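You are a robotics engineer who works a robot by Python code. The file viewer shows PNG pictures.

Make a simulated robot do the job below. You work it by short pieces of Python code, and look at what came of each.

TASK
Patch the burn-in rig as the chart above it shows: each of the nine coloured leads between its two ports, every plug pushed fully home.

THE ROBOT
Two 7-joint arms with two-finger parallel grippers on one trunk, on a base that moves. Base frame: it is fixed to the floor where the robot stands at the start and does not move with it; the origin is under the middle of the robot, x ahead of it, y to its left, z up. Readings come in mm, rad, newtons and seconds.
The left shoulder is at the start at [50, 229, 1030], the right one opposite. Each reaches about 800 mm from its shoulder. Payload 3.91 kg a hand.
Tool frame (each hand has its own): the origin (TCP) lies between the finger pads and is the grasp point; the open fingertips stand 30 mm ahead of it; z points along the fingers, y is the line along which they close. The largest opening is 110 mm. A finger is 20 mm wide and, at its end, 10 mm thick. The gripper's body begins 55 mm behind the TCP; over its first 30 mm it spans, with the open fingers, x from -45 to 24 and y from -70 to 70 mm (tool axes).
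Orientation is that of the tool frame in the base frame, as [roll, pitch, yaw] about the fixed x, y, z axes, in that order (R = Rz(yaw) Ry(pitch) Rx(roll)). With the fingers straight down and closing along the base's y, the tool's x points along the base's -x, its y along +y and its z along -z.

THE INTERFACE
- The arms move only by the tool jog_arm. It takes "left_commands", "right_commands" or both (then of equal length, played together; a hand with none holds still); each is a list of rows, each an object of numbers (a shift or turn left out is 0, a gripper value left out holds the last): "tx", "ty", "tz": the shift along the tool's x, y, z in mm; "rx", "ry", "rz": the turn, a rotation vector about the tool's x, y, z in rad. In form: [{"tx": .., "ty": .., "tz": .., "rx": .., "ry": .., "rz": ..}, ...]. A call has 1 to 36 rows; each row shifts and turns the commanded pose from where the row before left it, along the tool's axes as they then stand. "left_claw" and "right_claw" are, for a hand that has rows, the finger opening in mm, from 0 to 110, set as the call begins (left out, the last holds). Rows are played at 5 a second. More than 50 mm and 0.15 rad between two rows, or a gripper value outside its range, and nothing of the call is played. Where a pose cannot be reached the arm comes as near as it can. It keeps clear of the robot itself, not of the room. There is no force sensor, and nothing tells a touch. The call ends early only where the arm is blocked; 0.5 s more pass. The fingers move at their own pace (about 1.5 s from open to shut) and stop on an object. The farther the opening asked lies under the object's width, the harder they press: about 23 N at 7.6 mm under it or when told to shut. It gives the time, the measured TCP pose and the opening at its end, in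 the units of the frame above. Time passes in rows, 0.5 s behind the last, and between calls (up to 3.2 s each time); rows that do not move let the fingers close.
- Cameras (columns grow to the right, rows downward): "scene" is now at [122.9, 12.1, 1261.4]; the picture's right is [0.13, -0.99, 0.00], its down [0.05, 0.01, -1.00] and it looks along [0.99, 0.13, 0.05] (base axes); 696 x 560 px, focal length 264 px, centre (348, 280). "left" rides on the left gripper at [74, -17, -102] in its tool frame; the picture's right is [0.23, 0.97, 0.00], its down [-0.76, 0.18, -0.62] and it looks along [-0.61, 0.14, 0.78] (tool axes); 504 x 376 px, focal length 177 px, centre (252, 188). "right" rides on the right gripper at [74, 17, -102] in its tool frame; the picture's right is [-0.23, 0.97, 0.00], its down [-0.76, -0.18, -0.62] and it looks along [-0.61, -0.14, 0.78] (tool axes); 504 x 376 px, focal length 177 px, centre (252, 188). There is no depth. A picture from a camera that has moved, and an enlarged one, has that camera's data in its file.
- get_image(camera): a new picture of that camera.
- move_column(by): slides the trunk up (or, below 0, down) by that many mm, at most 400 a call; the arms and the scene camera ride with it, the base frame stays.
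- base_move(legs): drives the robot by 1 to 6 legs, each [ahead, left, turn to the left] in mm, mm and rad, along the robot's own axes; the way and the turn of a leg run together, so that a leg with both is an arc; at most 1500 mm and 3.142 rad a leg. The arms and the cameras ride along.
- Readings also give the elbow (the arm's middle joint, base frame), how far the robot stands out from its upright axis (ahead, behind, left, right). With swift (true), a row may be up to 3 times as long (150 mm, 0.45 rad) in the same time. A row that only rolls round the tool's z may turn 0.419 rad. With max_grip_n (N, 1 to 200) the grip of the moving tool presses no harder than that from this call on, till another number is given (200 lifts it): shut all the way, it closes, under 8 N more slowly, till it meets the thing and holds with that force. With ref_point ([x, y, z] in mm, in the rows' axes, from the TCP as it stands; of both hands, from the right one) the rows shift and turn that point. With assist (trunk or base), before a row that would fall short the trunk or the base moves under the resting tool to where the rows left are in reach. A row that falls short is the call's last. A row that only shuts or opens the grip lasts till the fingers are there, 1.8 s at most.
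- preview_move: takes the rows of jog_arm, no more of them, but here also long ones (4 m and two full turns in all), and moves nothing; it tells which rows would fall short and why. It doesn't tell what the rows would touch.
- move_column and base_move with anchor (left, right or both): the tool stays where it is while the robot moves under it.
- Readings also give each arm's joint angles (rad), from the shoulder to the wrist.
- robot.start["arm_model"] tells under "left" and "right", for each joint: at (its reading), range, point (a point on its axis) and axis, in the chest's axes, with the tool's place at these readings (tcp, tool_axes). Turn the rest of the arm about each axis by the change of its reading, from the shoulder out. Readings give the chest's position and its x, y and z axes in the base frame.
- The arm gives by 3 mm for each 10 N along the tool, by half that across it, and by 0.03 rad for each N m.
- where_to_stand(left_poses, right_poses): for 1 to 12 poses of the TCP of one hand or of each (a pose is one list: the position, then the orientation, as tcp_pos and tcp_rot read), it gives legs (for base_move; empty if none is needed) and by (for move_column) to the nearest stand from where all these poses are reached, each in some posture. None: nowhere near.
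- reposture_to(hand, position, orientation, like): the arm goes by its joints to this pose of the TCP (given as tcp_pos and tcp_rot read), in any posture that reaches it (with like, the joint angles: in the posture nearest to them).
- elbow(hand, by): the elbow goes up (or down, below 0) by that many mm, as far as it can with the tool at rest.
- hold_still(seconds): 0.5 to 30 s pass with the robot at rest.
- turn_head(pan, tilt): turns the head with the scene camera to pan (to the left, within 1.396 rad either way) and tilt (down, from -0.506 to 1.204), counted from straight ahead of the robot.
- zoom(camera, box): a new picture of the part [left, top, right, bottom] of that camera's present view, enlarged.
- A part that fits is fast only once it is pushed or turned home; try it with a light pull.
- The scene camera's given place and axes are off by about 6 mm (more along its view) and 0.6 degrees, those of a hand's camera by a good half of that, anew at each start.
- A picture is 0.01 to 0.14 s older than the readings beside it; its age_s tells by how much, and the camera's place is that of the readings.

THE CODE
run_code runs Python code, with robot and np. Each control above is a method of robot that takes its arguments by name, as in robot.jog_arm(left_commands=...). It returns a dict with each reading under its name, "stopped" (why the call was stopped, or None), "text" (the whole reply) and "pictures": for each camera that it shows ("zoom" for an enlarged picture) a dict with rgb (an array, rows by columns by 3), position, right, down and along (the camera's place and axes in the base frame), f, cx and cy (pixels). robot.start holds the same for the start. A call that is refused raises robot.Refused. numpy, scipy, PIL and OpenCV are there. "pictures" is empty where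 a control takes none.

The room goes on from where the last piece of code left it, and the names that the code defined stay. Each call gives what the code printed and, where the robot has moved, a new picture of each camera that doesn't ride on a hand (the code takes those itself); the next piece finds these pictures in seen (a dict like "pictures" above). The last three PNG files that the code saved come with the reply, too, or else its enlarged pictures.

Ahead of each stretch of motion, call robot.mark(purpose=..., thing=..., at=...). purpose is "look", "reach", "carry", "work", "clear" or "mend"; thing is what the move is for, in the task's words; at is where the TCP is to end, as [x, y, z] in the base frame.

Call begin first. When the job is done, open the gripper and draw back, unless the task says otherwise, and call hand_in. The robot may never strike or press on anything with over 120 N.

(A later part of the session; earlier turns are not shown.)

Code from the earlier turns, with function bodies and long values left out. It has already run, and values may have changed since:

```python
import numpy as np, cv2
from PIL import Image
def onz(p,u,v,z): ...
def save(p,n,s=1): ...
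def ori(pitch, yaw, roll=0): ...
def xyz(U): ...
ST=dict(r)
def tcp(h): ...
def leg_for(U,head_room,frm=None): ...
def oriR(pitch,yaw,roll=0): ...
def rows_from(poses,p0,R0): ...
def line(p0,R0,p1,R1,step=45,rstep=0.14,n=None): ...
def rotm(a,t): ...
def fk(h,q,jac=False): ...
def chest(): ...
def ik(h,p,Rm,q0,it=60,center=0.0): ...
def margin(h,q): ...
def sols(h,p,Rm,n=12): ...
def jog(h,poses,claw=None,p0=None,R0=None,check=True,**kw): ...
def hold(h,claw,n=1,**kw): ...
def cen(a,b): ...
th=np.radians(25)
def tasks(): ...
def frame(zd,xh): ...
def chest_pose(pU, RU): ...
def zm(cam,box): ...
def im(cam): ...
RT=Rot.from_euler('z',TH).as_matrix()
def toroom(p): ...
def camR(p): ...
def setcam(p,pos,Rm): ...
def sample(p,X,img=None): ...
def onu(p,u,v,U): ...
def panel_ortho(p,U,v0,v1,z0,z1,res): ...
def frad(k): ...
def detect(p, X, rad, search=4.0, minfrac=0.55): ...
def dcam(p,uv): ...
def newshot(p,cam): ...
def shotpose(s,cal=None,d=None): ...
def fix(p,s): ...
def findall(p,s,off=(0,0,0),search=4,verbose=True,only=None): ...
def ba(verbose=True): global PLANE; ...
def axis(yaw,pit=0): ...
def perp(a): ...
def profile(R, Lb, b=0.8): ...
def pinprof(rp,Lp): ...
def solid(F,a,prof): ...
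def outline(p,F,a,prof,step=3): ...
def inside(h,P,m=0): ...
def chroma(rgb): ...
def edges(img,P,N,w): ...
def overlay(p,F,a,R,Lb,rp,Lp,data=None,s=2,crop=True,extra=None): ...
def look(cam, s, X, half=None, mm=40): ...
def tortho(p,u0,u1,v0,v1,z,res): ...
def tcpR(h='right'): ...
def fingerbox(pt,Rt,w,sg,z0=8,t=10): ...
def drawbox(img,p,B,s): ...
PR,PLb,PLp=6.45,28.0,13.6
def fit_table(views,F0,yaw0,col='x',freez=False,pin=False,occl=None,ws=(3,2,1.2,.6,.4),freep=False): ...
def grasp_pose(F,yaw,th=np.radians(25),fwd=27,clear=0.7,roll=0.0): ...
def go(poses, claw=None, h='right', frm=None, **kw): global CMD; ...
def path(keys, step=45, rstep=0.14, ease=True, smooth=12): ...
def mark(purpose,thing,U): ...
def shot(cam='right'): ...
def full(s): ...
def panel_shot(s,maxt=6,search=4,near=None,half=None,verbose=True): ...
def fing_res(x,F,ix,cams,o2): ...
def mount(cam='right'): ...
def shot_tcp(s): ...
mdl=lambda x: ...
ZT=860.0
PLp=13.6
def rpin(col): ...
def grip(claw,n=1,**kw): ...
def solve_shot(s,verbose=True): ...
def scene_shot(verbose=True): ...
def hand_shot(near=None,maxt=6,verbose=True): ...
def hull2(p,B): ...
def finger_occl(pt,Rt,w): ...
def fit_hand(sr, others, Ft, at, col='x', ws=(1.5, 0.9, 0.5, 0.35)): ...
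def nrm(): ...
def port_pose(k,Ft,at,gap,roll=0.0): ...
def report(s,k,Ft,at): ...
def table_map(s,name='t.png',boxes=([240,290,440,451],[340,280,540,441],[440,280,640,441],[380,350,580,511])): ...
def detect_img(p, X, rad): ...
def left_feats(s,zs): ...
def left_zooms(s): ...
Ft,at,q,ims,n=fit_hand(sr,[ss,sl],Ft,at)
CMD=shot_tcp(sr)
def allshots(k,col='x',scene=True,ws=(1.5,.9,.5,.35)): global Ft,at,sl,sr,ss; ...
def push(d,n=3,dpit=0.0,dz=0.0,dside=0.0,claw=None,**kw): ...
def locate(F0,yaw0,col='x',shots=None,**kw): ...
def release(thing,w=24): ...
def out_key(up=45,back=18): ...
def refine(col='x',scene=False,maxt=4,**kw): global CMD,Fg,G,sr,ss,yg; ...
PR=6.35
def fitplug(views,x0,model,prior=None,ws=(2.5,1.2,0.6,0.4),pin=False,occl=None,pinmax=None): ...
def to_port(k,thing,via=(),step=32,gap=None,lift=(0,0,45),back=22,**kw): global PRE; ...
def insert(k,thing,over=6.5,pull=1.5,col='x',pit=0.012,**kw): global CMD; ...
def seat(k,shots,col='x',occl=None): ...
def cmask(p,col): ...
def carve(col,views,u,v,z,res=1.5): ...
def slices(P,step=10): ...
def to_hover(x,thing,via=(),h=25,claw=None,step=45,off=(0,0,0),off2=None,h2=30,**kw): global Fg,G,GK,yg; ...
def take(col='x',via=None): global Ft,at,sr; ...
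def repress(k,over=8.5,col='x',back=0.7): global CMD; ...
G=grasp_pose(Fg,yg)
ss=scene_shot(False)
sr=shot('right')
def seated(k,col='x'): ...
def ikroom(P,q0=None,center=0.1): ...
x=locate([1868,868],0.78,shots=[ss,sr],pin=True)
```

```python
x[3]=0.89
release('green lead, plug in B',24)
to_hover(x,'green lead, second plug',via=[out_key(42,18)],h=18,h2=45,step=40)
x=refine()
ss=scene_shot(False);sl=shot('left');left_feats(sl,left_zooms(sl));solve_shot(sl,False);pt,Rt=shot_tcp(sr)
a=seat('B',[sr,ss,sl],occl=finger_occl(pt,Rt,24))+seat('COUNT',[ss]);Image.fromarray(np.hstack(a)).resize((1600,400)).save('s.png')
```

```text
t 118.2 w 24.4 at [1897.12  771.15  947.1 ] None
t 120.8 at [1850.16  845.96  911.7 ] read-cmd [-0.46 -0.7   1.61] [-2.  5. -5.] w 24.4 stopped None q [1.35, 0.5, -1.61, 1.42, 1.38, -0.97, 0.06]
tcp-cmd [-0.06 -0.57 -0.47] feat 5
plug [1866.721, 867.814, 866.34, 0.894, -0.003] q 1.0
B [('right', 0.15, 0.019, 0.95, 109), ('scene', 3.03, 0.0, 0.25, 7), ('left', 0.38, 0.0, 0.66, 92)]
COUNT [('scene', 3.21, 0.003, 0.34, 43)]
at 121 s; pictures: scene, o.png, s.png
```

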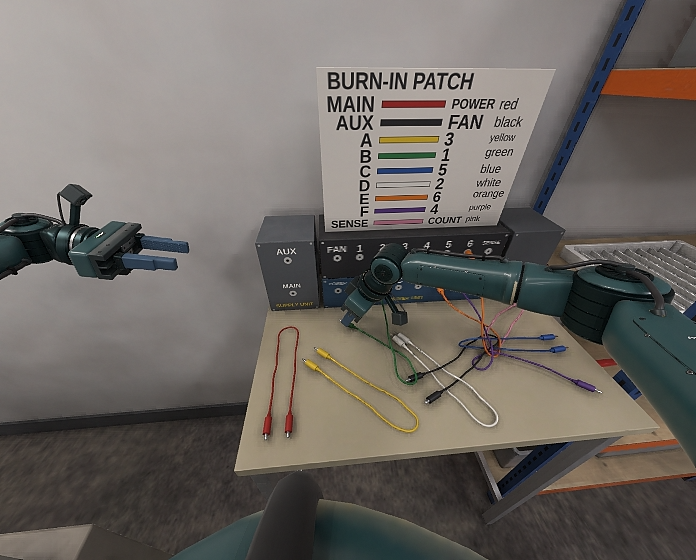

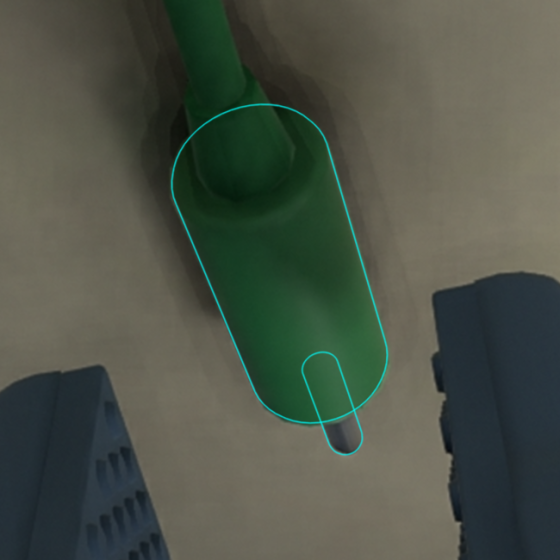

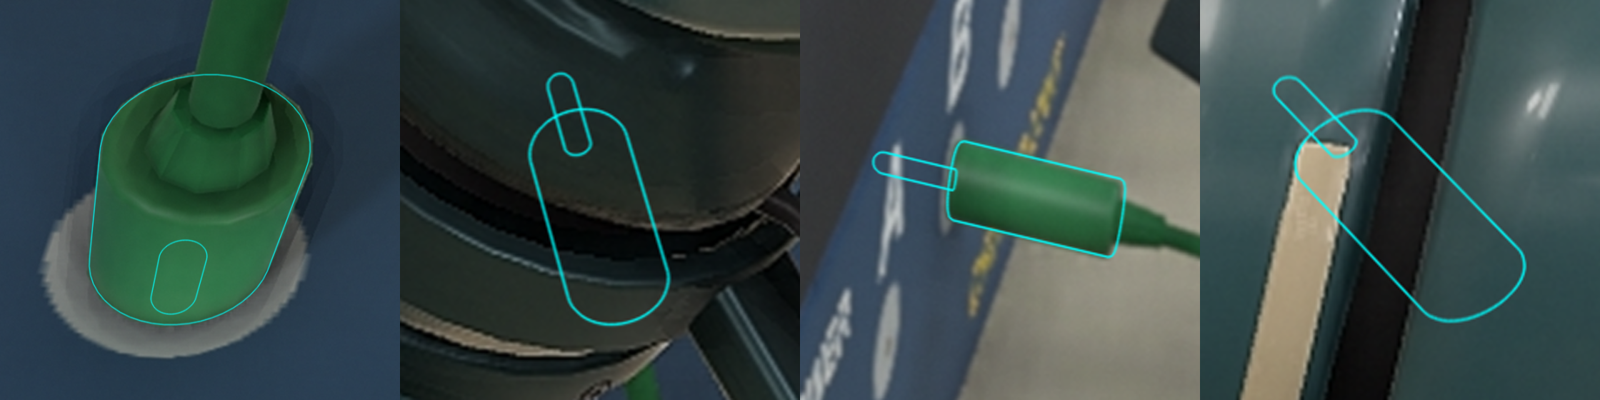

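```python
take()
to_port('n1','green lead, plug to port 1',lift=(-12,0,70),step=30,back=20)
allshots('n1');table_map(ss)
```

```text
t 121.8 at [1850.23  846.47  893.3 ] read-cmd [ 0.42 -0.3   1.19] [-3. -5. -1.] w 24.4 stopped None q [1.32, 0.49, -1.62, 1.4, 1.35, -0.93, 0.05]
t 122.5 w 11.3 at [1850.23  846.47  893.3 ] None
tcp-G [0.27 0.96 0.1 ] expected [-12.62   0.    34.5 ] in hand [-12.63   0.2   34.3 ] [-0.91, 0.007, 0.414] q 1.0 [(0, 0, 62)]
t 125.1 at [1881.59  823.46 1047.8 ] read-cmd [ 0.08 -0.31  2.07] [-4.  0. -3.] w 11.3 stopped None q [1.62, 0.42, -1.58, 1.42, 1.25, -1.37, 1.06]
in hand [-12.66   0.09  34.68] [-0.911, 0.003, 0.412] q 0.68 [(0, 0, 62), (1, 0, 4), (2, 0, 44), (2, 1, 47)] feat 23 15 tcp-cmd [-0.12  1.1   0.28]
n1 tip depth -4.94 side 1.02 up -0.02 | face gap 18.53 | yaw -0.001 pitch 0.002
at 126 s; pictures: scene, o2.png, o.png, t.png
```

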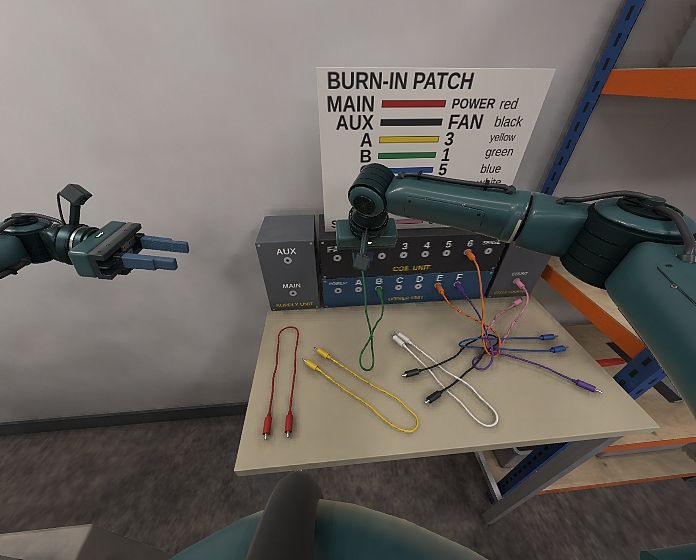

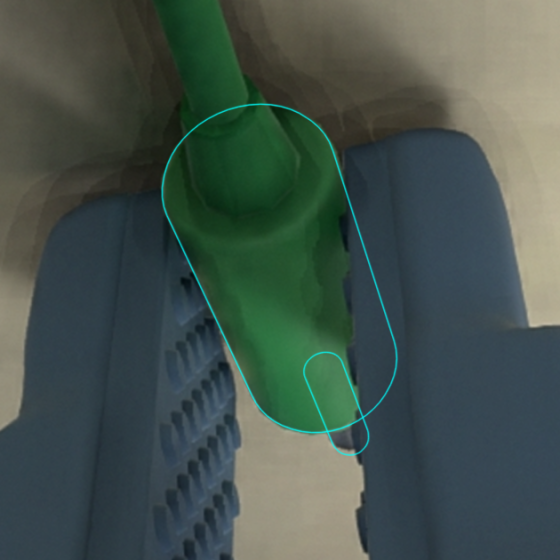

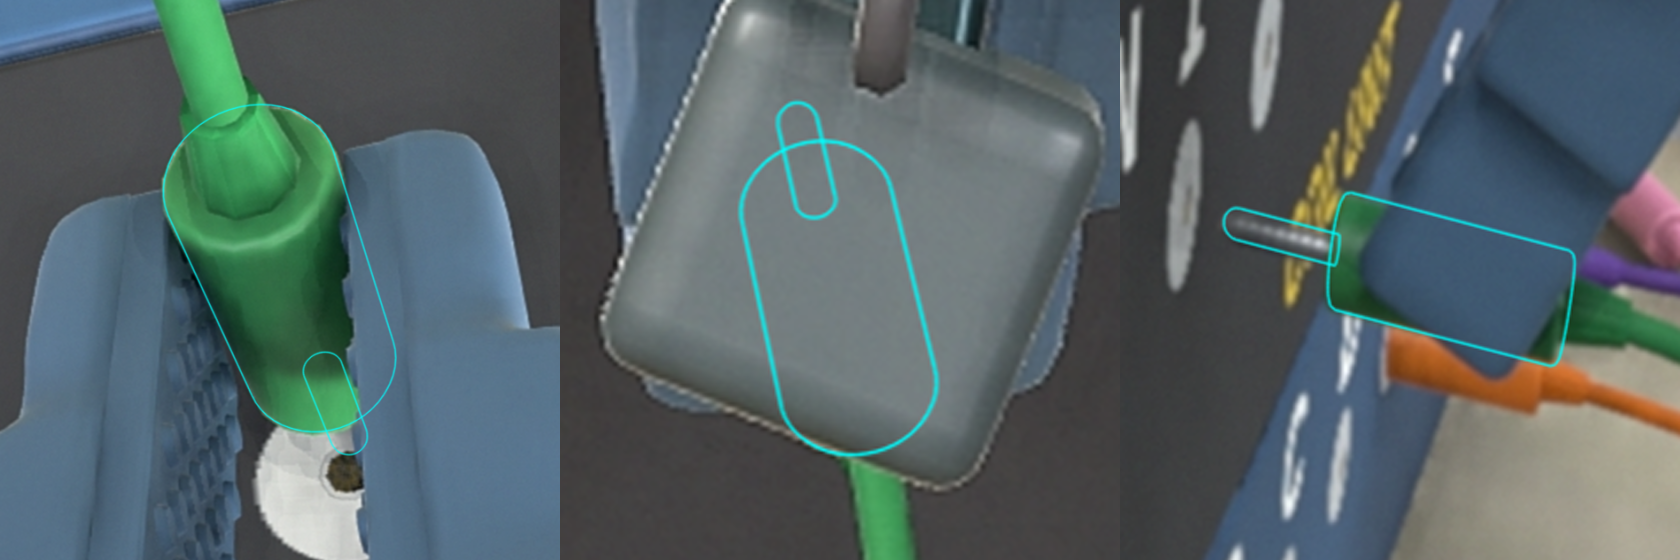

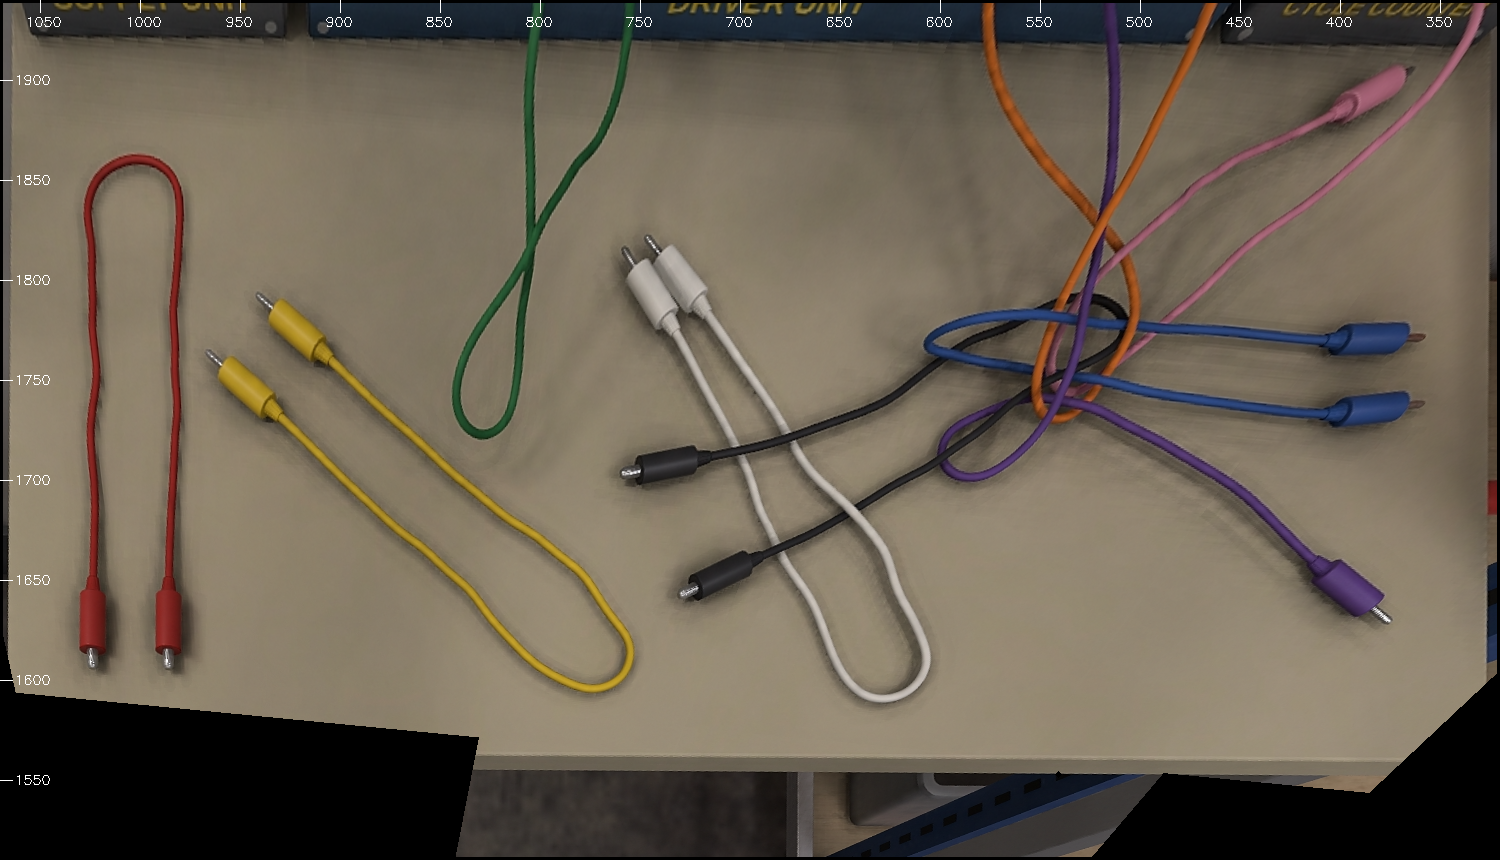

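```python
_fo=finger_occl
def finger_occl(pt,Rt,w):
    g=_fo(pt,Rt,w)
    def f(p):
        out=g(p)
        if p.get('cam')!='right':
            out.append(hull2(p,np.array([pt+Rt@np.array([x,y,z]) for x in(56,104) for y in(-6,44) for z in(-140,-92)])))
            out.append(hull2(p,np.array([pt+Rt@np.array([x,y,z]) for x in(-45,45) for y in(-56,56) for z in(-235,-70)])))
        return out
    return f
insert('n1','green lead, push plug home in 1',over=7);seated('n1')
Xc=np.array([1820,805,930.]);Vs=[look('scene',ss,Xc),look('left',sl,Xc,half=70),fix(sr['img'],sr)]
P=carve('green',Vs[:2],(1700,1890),(750,860),(860,1030));slices(P)
save(Vs[1],'l.png',2)
```

```text
t 127.5 at [1899.61  823.73 1046.  ] read-cmd [ 1.14  0.05 -0.1 ] [ 3. -6.  2.] w 11.3 stopped None q [1.61, 0.39, -1.57, 1.34, 1.25, -1.35, 1.0]
in hand [-12.74   0.2   34.75] [-0.913, 0.011, 0.408] q 0.9 [(0, 0, 62), (2, 0, 45)] feat 21 9 tcp-cmd [ 1.06 -0.21  0.06]
n1 tip depth 13.52 side 0.26 up 0.48 | face gap 0.08 | yaw 0.011 pitch 0.014
n1 [('right', 0.02, 0.005, 1.0, 62)]
1880 [(824, 1018), (771, 918), (819, 946)]
1870 [(824, 1015), (820, 946), (772, 918)]
1860 [(825, 1010), (774, 918), (824, 946)]
1850 [(776, 918), (825, 946), (789, 986), (825, 1003)]
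1840 [(779, 920), (827, 947), (826, 996), (789, 979)]
1830 [(783, 922), (786, 969), (828, 988), (828, 948)]
1820 [(828, 948), (830, 979), (790, 926), (786, 960)]
1810 [(831, 968), (828, 947), (788, 950), (798, 930)]
1800 [(831, 959), (829, 947), (797, 944), (807, 934)]
1790 [(814, 940), (830, 946)]
1780 [(828, 939)]
1770 [(833, 932), (831, 939)]
1760 [(834, 925), (846, 932), (833, 934), (841, 938)]
1750 [(854, 937), (857, 930), (836, 920), (836, 929)]
1740 [(837, 914), (838, 923), (860, 936)]
1730 [(840, 914)]
1720 [(846, 908)]
at 128 s; pictures: scene, o.png, l.png
```

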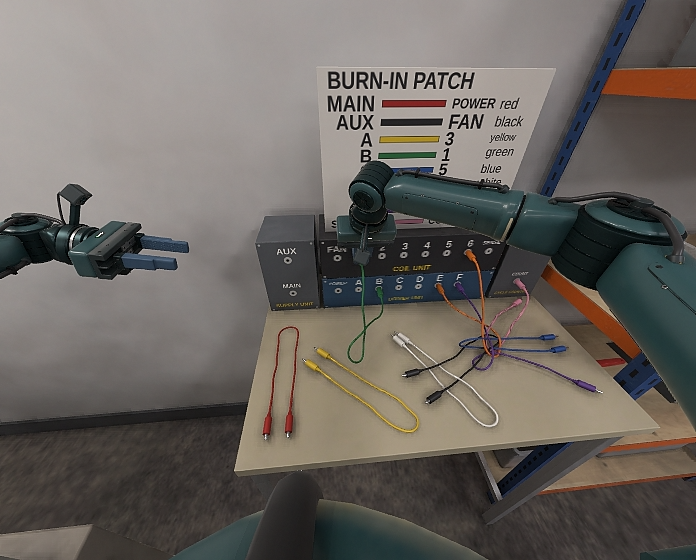

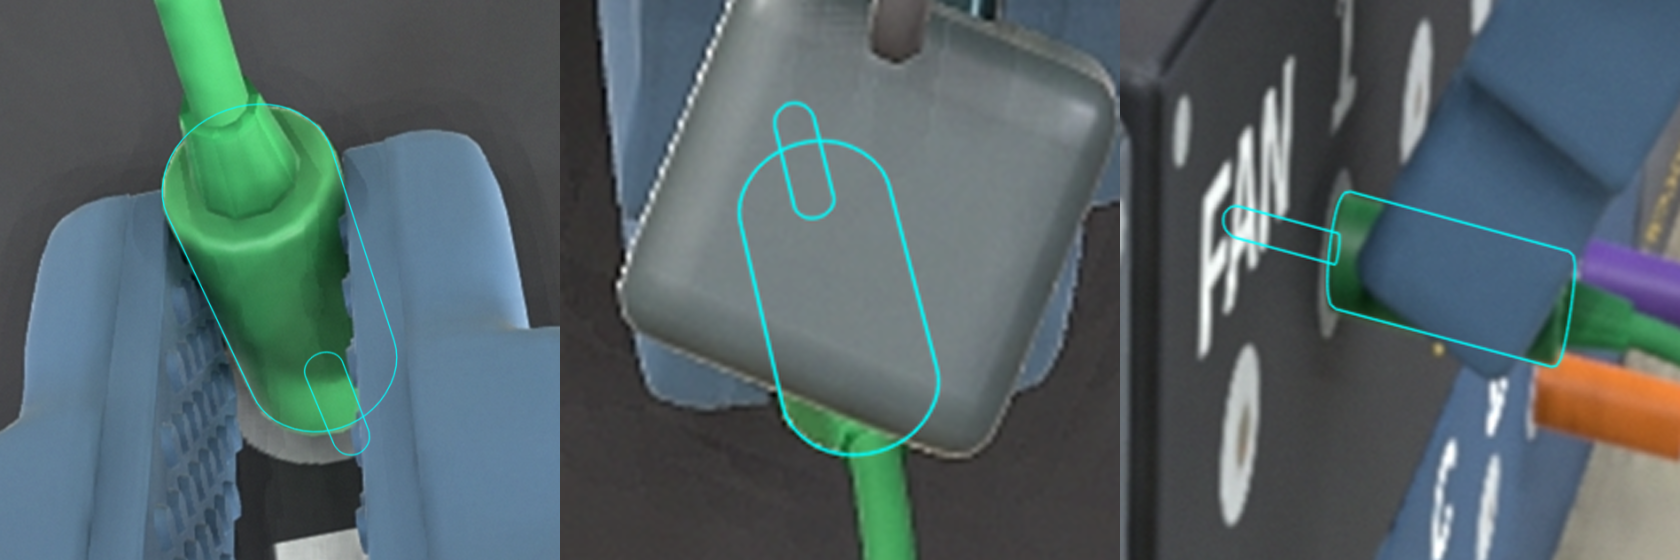

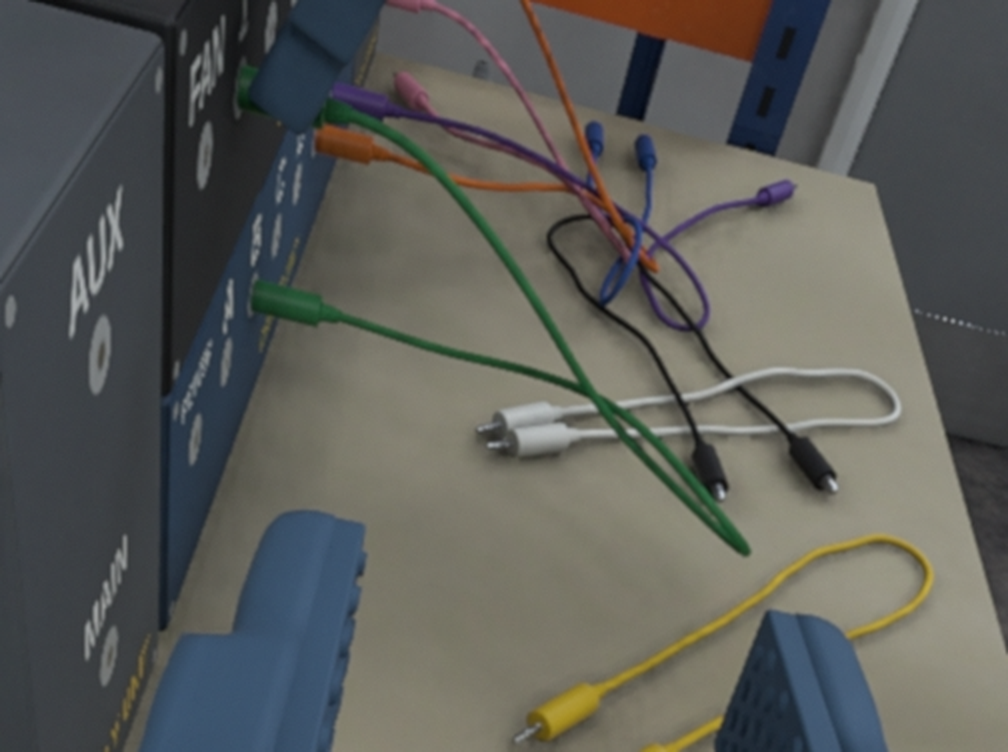

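```python
xl=locate([1808,751],0.42,shots=[ss,sl],pin=True);A_=np.array(Image.open('o.png'))
xr=locate([1814,738],0.63,shots=[ss,sl],pin=True);B_=np.array(Image.open('o.png'))
Image.fromarray(np.vstack([A_,B_])).resize((900,900)).save('o.png')
ar=axis(xr[3]);sd=np.cross([0,0,1],ar)
for s_ in(0,-14,-28,-37,-50): d=xl[:3]+axis(xl[3])*s_-xr[:3];print(s_,(d@ar).round(1),(d@sd).round(1))
Image.fromarray(tortho(look('scene',ss,np.array([1780,725,866.])),1720,1840,665,785,ZT+3,0.15)).save('w.png')
```

```text
plug [1805.609, 750.531, 866.331, 0.439, -0.001] q 0.36
plug [1811.687, 739.083, 866.355, 0.667, -0.001] q 0.69
0 2.3 12.8
-14 -11.3 15.9
-28 -25.0 19.1
-37 -33.7 21.1
-50 -46.4 24.0
at 128 s; pictures: o.png, w.png
```

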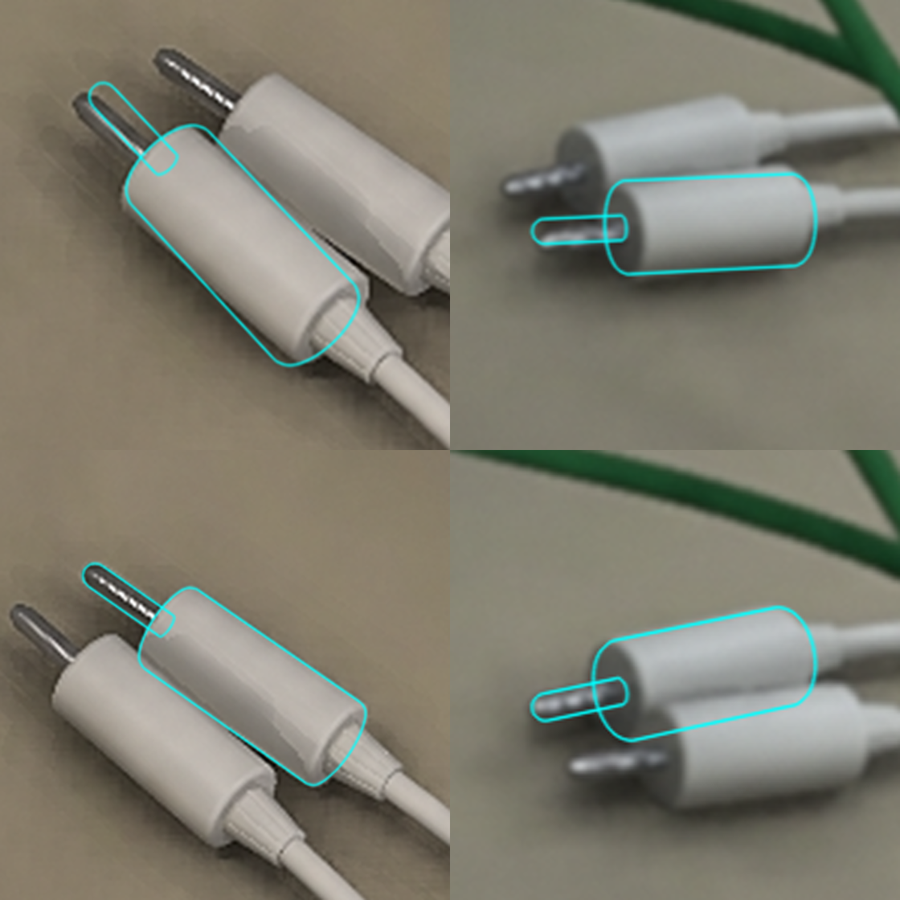

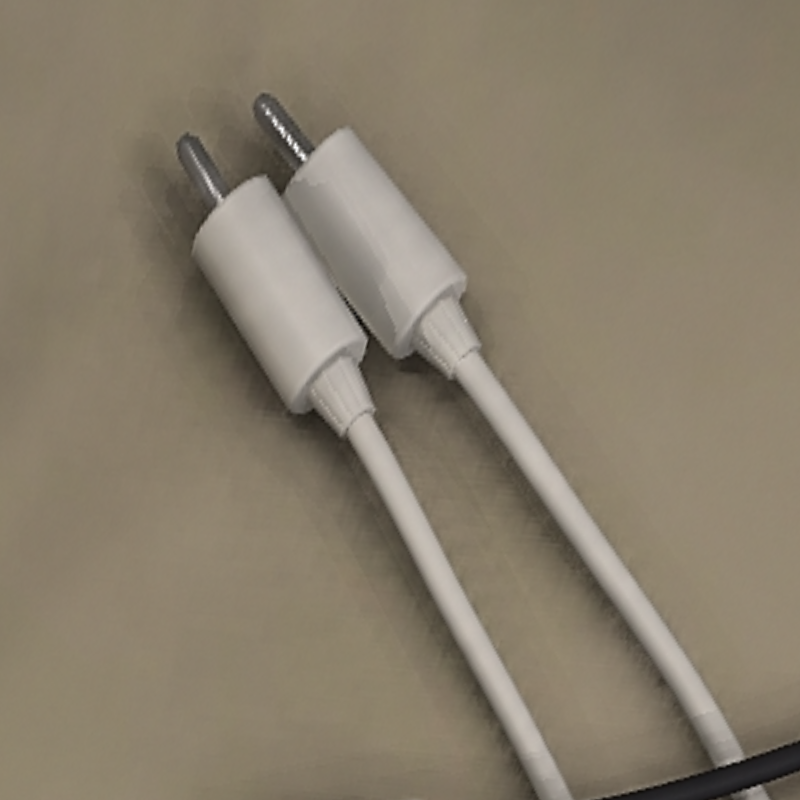

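```python
xr[3]=0.63
release('green lead, plug in 1',24)
to_hover(xr,'white lead, first plug',via=[out_key(38,14),(np.array([1840,740,1070.]),ori(th,0.25)),(np.array([1785,700,1010.]),ori(th,0.55))],h=18,h2=30,claw=None,fwd=54)
x=refine()
Image.fromarray(tortho(look('right',sr,np.array([1790,728,866.]),half=63),1720,1840,665,785,ZT+PR,0.15)).save('w.png')
```

```text
t 128.2 w 23.4 at [1898.72  821.97 1046.1 ] None
t 131.2 at [1769.31  707.12  911.6 ] read-cmd [ 1.25 -0.15  1.48] [ 6. -5. -5.] w 23.4 stopped None q [1.35, 1.01, -1.67, 1.9, 1.2, -0.92, 0.37]
tcp-cmd [ 0.42 -0.52  0.6 ] feat 3
plug [1811.297, 739.108, 866.36, 0.69, 0.001] q 0.87
at 131 s; pictures: scene, o.png, w.png
```

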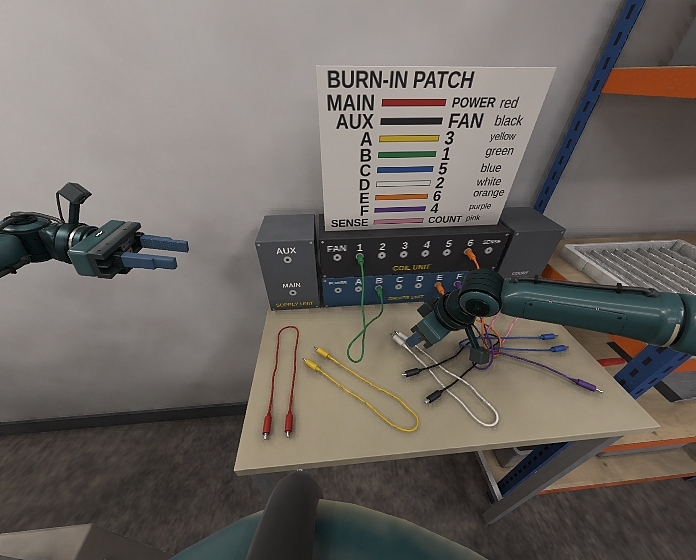

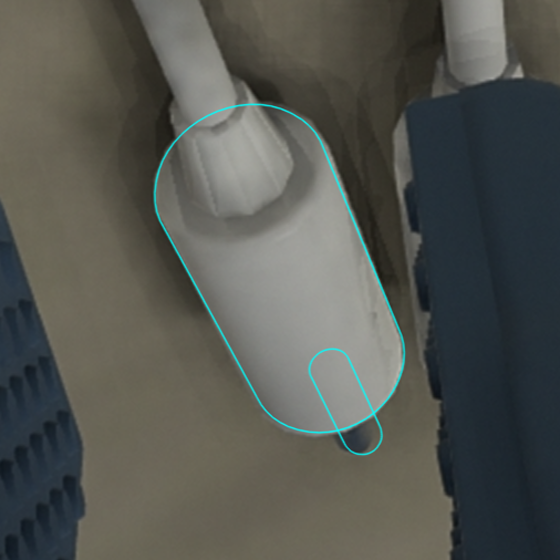

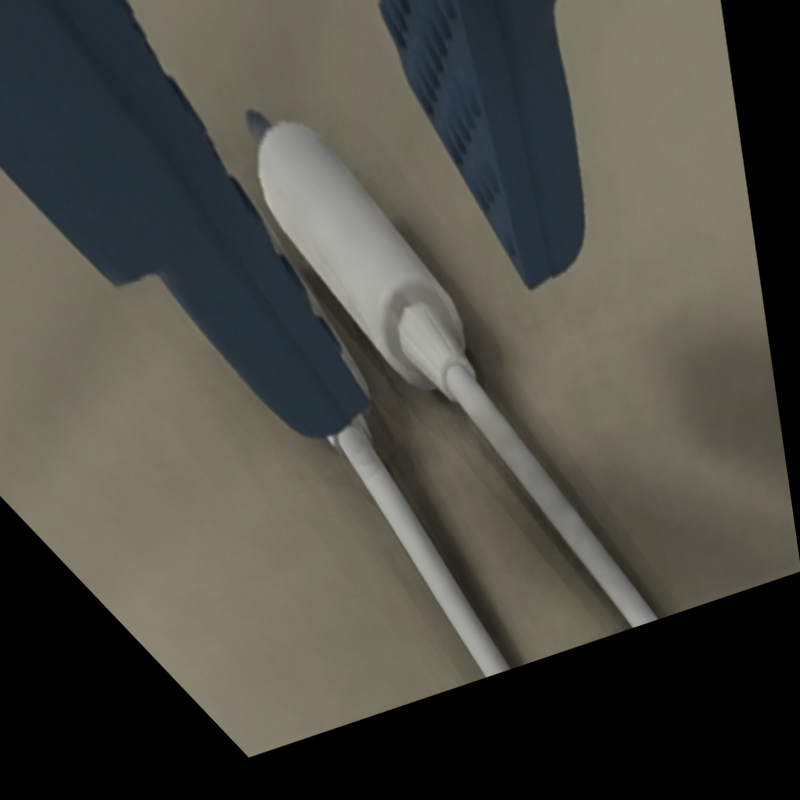

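```python
Rw=ori(th,0.63);T0=np.array([1770.3,705.1,892.3])
go([(T0+[0,0,h_],Rw) for h_ in(17,15,13,6,0)],claw=12)
grip(0)
mark('work','white lead, draw first plug clear of the second',T0+[14,-20,0])
Rw2=ori(th,0.5);go(line(T0,Rw,T0+[11,-22,0.8],Rw2,n=3))
grip(24)
sr=hand_shot(maxt=3,verbose=False);save(sr['img'],'r.png',2)
ss=scene_shot(False);sl=shot('left');left_feats(sl,left_zooms(sl));solve_shot(sl,False)
save(look('left',sl,np.array([1800,715,870.]),half=42),'l.png',2);save(look('right',sr,np.array([1815,705,866.]),half=50),'p.png',2)
```

```text
t 132.4 at [1769.71  705.54  892.4 ] read-cmd [-0.59  0.44  0.1 ] [-3.  6.  2.] w 11.7 stopped None q [1.31, 0.99, -1.68, 1.87, 1.19, -0.9, 0.35]
t 133.8 w 3.1 at [1770.78  704.51  892.  ] None
t 134.8 at [1780.52  684.2   893.7 ] read-cmd [-0.78  1.1   0.6 ] [-4.  5.  3.] w 2.8 stopped None q [1.31, 1.01, -1.66, 1.84, 1.15, -0.92, 0.46]
t 135.6 w 23.7 at [1780.02  684.16  892.4 ] None
at 136 s; pictures: scene, r.png, l.png, p.png
```

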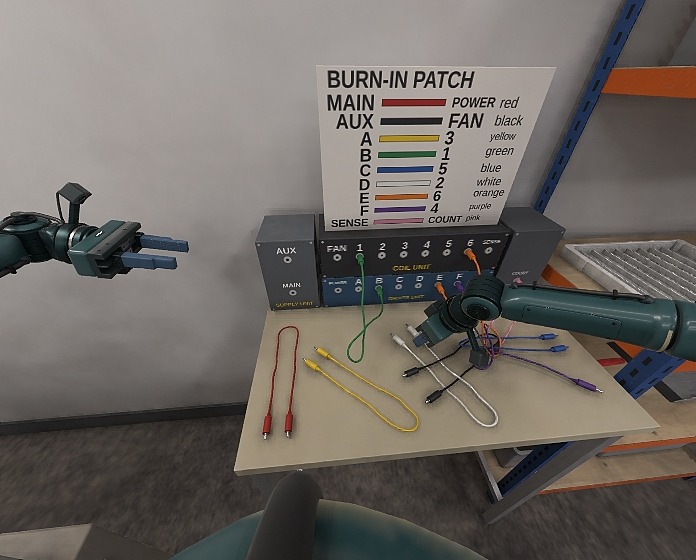

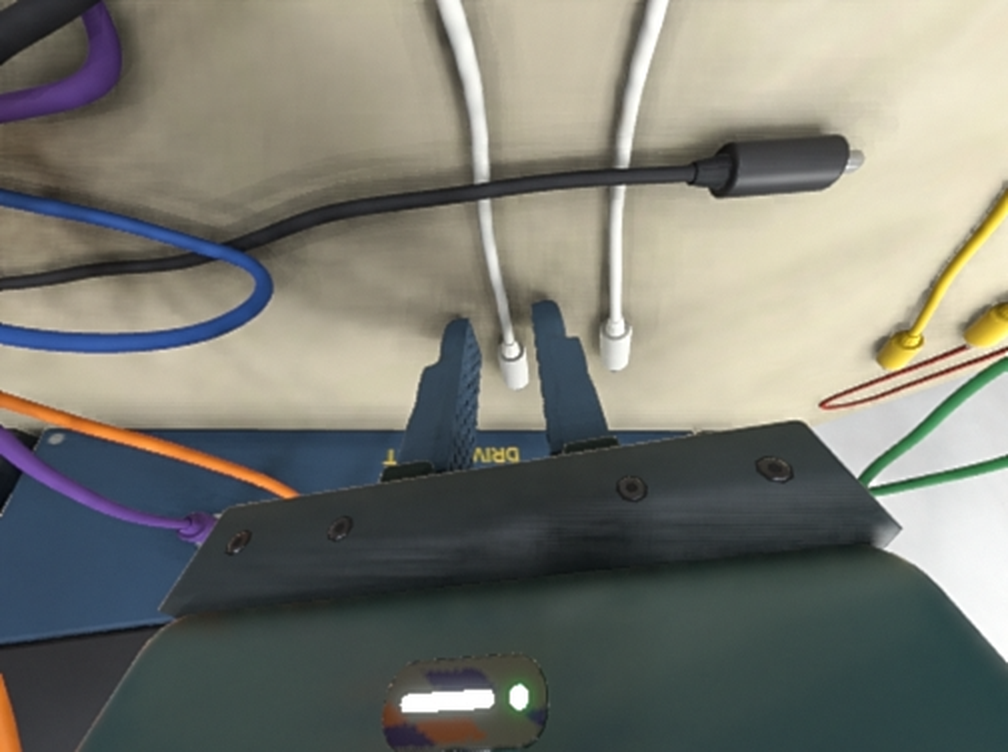

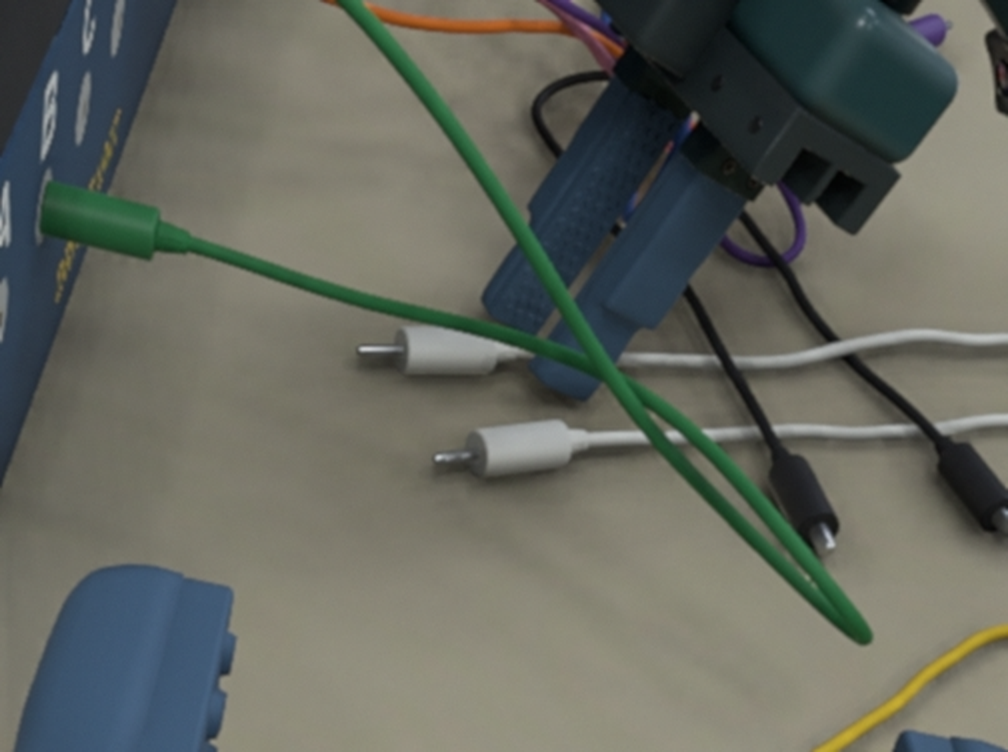

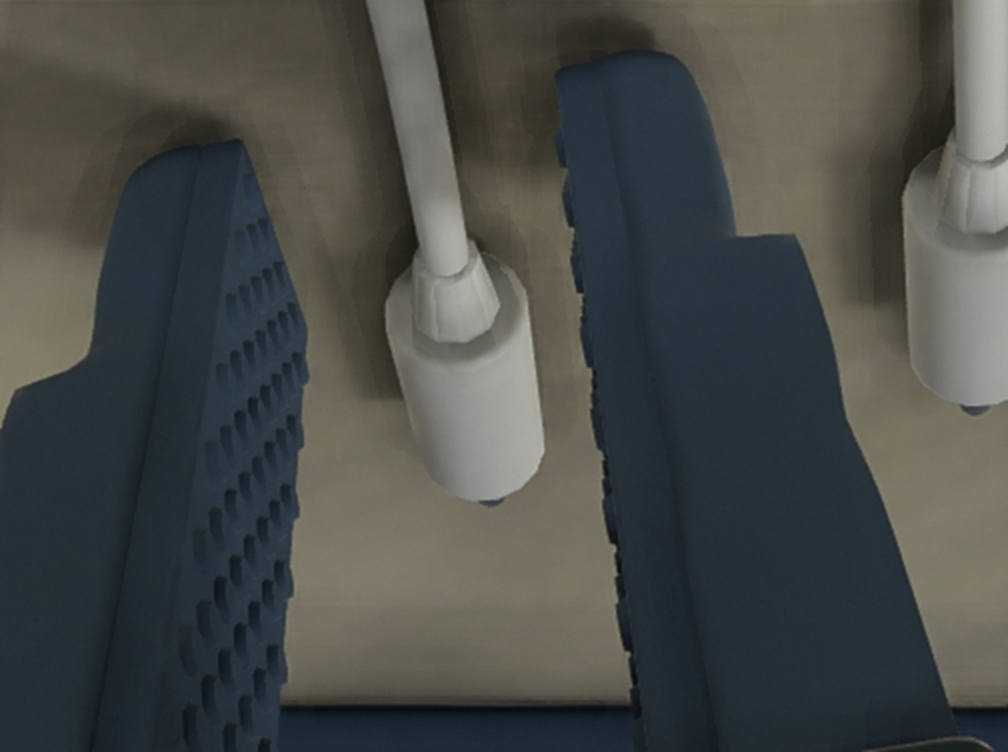

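```python
v_=look('right',sr,np.array([1815,705,866.]),half=50)
B0=onz(v_,458/2,315/2,ZT+PR);F0=onz(v_,487/2,440/2,ZT+PR);print(B0,F0,np.linalg.norm(F0-B0))
yg=np.arctan2(*(F0-B0)[1::-1]);Fg=B0+axis(yg)*28;GK={}
mark('reach','white lead, first plug',grasp_pose(Fg,yg)[0])
x=refine();print(G[0],CMD[0])
```

```text
[1804.32  696.89  866.35] [1827.43  707.44  866.35] 25.410130640355856
tcp-cmd [-1.19  0.9  -1.84] feat 1
plug [1828.747, 707.587, 866.36, 0.424, -0.001] q 1.0
[1804.13  696.49  892.13] [1780.11  684.    891.26]
at 136 s; pictures: o.png
```

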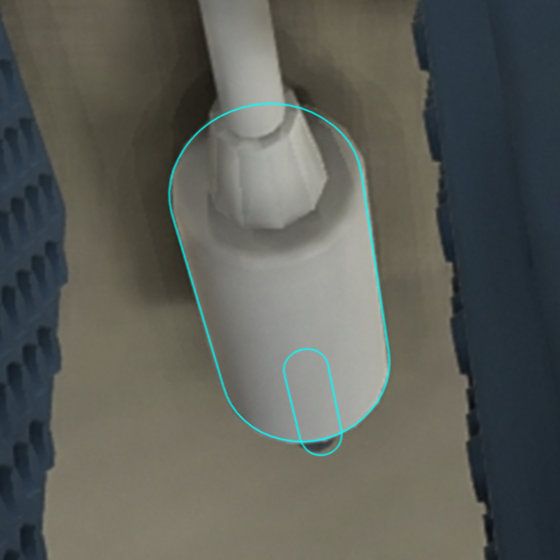

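```python
def take(col='x',via=None,poses=None):
    global sr,Ft,at
    keys=[CMD]+([(G[0]+[0,0,via],G[1])] if via else [])+[G]
    go(poses if poses is not None else (line(*CMD,*keys[1],n=1)+line(*keys[1],*G,n=2)) if via else path(keys,step=16,smooth=0));grip(0)
    sr=hand_shot(maxt=3,verbose=False);pt,Rt=shot_tcp(sr);Ft=Rt.T@(Fg-pt);Ft[1]=0;at=Rt.T@axis(yg);at[1]=0;at/=np.linalg.norm(at);F0=Ft.copy()
    Ft,at,q,ims,n=fit_hand(sr,[],Ft,at,col);print('tcp-G',pt-G[0],'expected',F0,'in hand',Ft,at.round(3).tolist(),'q',round(q,2),n)
    Image.fromarray(np.hstack(ims)).save('o2.png')
ps=line(*CMD,*G,n=3);ps=[(p_+[0,0,h_],R_) for (p_,R_),h_ in zip(ps,(2.5,2.5,0))]
take(poses=ps)
to_port('D','white lead, plug to port D',lift=(6,-4,22),step=9,back=14)
allshots('D');table_map(ss)
```

```text
t 136.8 at [1804.72  697.3   893.5 ] read-cmd [0.58 0.81 1.37] [ 2. -1. -0.] w 23.7 stopped None q [1.32, 0.93, -1.67, 1.76, 1.13, -0.92, 0.55]
t 137.6 w 11.7 at [1804.63  697.19  893.5 ] None
tcp-G [ 0.64 -0.48  0.27] expected [-13.02   0.    34.87] in hand [-13.3    0.12  34.13] [-0.912, -0.002, 0.41] q 1.0 [(0, 0, 61)]
t 140.5 at [1880.97  663.58  946.9 ] read-cmd [ 1.   -0.84  1.71] [ 4.  1. -5.] w 11.7 stopped None q [1.41, 0.79, -1.57, 1.49, 1.16, -1.13, 0.81]
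in hand [-14.2   -0.43  35.96] [-0.916, -0.01, 0.401] q 0.66 [(0, 0, 62), (1, 0, 7), (2, 0, 32), (2, 1, 33)] feat 8 8 tcp-cmd [ 0.68 -1.03  0.35]
D tip depth -2.76 side -1.74 up -0.85 | face gap 16.35 | yaw -0.012 pitch 0.009
at 141 s; pictures: scene, o2.png, o.png, t.png
```

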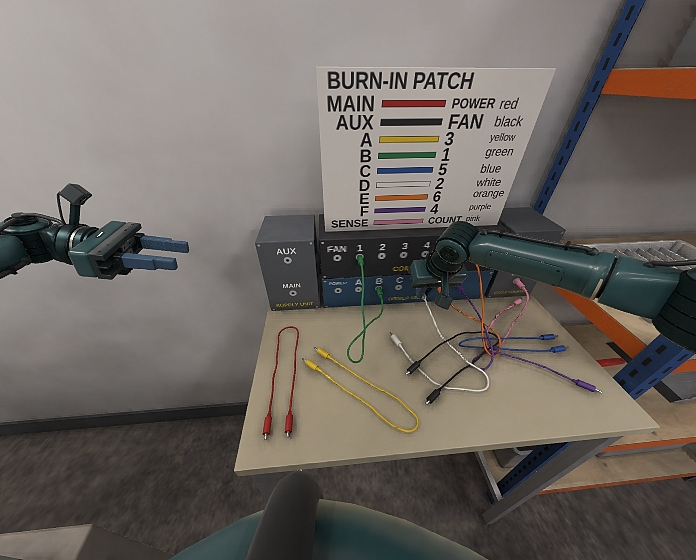

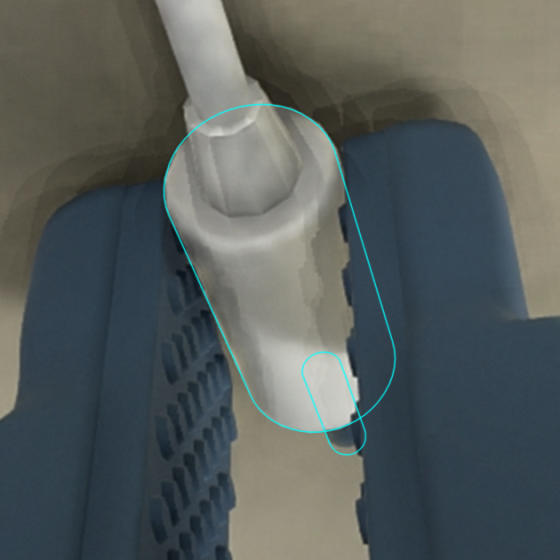

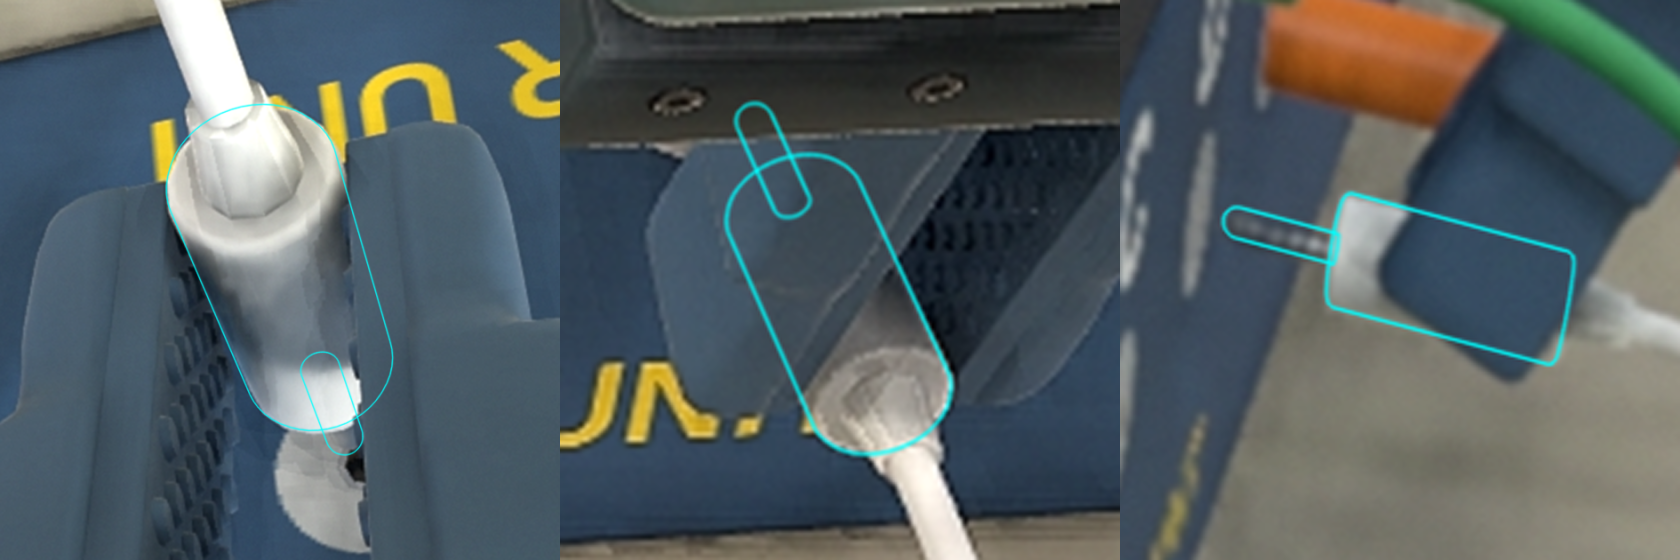

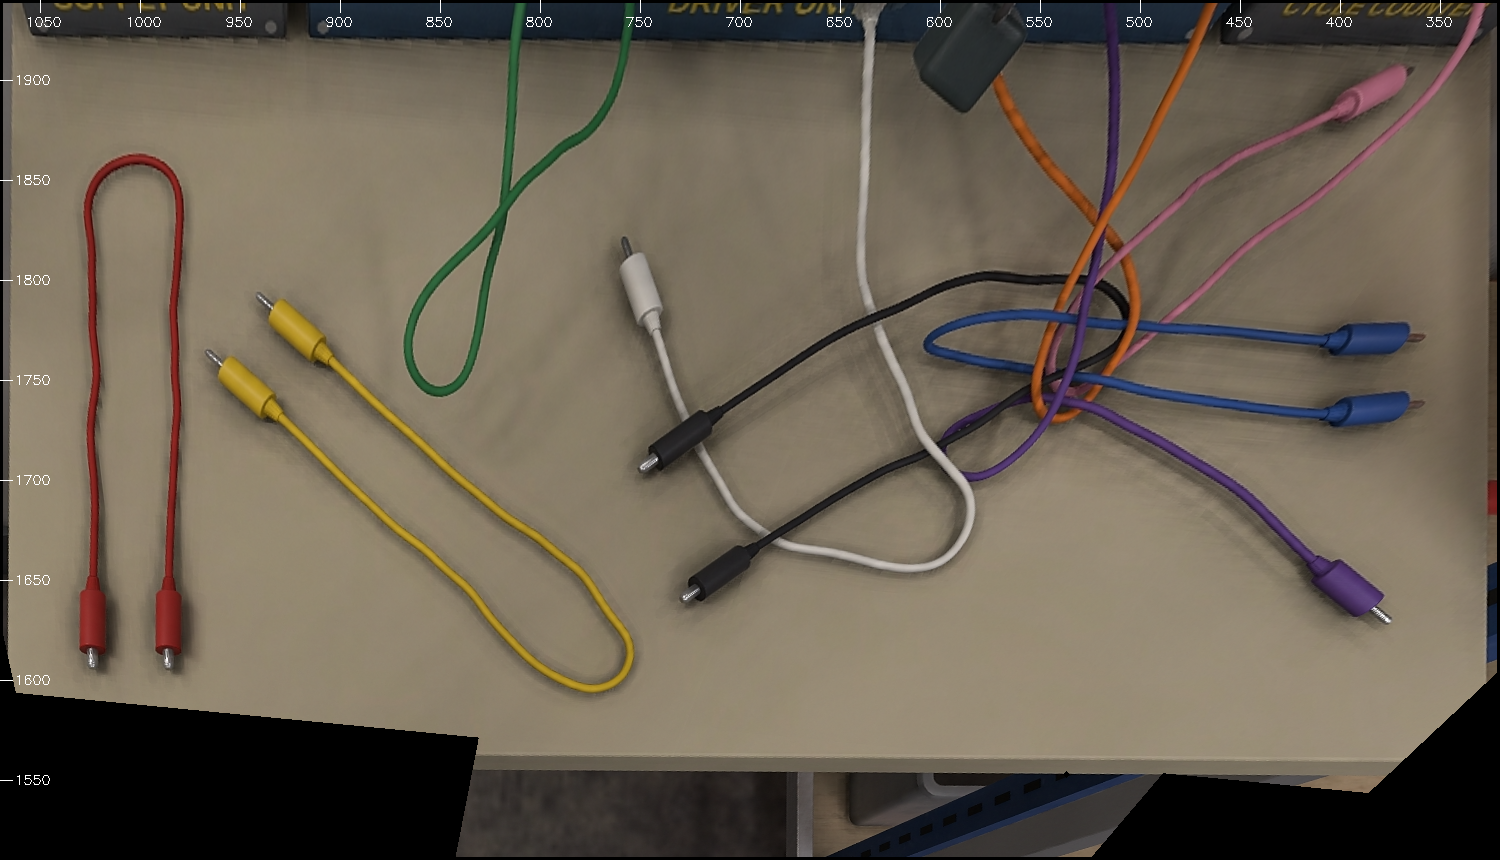

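```python
def fit_hand(sr,others,Ft,at,col='x',ws=(1.5,.9,.5,.35)):
    pt,Rt=shot_tcp(sr);F=pt+Rt@Ft;a=Rt@at
    views=[look('right',sr,F-a*8,half=42)]+[look(s['cam'],s,F,half=58 if s['cam']=='scene' else 42) for s in others]
    def mdl(x):
        at_=np.array([-np.cos(x[3]),np.tan(x[4]),np.sin(x[3])]);return pt+Rt@x[:3],Rt@at_/np.linalg.norm(at_),PR,PLb,rpin(col),PLp
    p0=np.arctan2(at[2],-at[0])
    pr=lambda x:np.array([(x[1]-0.03)/0.07,x[4]/0.003,(x[3]-p0)/0.05,(x[0]-Ft[0])/3,(x[2]-Ft[2])/3])
    x,data,q=fitplug(views,[Ft[0],0,Ft[2],p0,0],mdl,prior=pr,pin=True,ws=ws,occl=finger_occl(pt,Rt,sr['w']))
    F,a=mdl(x)[:2];ims=[]
    for j,p in enumerate(views):
        pp=dict(p);pp['rgb']=np.clip(p['rgb']*(1.0 if col=='white' else 1.35),0,255).astype(np.uint8);ims.append(overlay(pp,*mdl(x)))
    return x[:3],Rt.T@a,q,ims,[(d[5],d[1],len(d[2])) for d in data]
for oth in ([],[ss],[sl],[ss,sl]):
    F_,a_,q,ims,n=fit_hand(sr,oth,Ft,at,'white');print(F_,a_.round(3).tolist(),round(q,2),end=' ');report(sr,'D',F_,a_)
print(list(sl['obs']),sl['d'])
Ft,at=F_,a_
insert('D','white lead, push plug home in D',over=7,col='white');seated('D');table_map(ss)
```

```text
[-13.54   0.02  34.42] [-0.917, -0.001, 0.399] 1.0 D tip depth -3.99 side -1.16 up 0.32 | face gap 17.58 | yaw -0.003 pitch 0.012
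[-13.49   0.03  34.42] [-0.916, 0.001, 0.401] 0.99 D tip depth -4.03 side -1.13 up 0.27 | face gap 17.63 | yaw -0.001 pitch 0.010
[-13.96  -0.06  36.  ] [-0.897, 0.003, 0.442] 0.74 D tip depth -2.96 side -1.18 up -1.59 | face gap 16.55 | yaw 0.002 pitch -0.035
[-13.91  -0.06  36.07] [-0.896, 0.003, 0.444] 0.73 D tip depth -2.98 side -1.18 up -1.70 | face gap 16.57 | yaw 0.002 pitch -0.038
['n2', 'n3', 'n4', 'n5', 'C', 'D', 'A', 's5'] [ 0.1  -0.62  0.45 -0.   -0.   -0.  ]
t 142.6 at [1895.8   665.14  945.1 ] read-cmd [ 1.07  0.51 -0.58] [-1. -1. -3.] w 11.7 stopped None q [1.41, 0.76, -1.59, 1.45, 1.14, -1.09, 0.81]
in hand [-14.58  -0.04  36.03] [-0.902, 0.002, 0.431] q 0.8 [(0, 0, 55), (1, 0, 6), (2, 0, 31)] feat 8 6 tcp-cmd [ 1.35 -0.02 -0.41]
D tip depth 14.09 side 0.00 up 0.21 | face gap -0.49 | yaw -0.001 pitch 0.017
D [('right', -0.22, 0.009, 0.91, 57)]
at 143 s; pictures: scene, o.png, t.png
```

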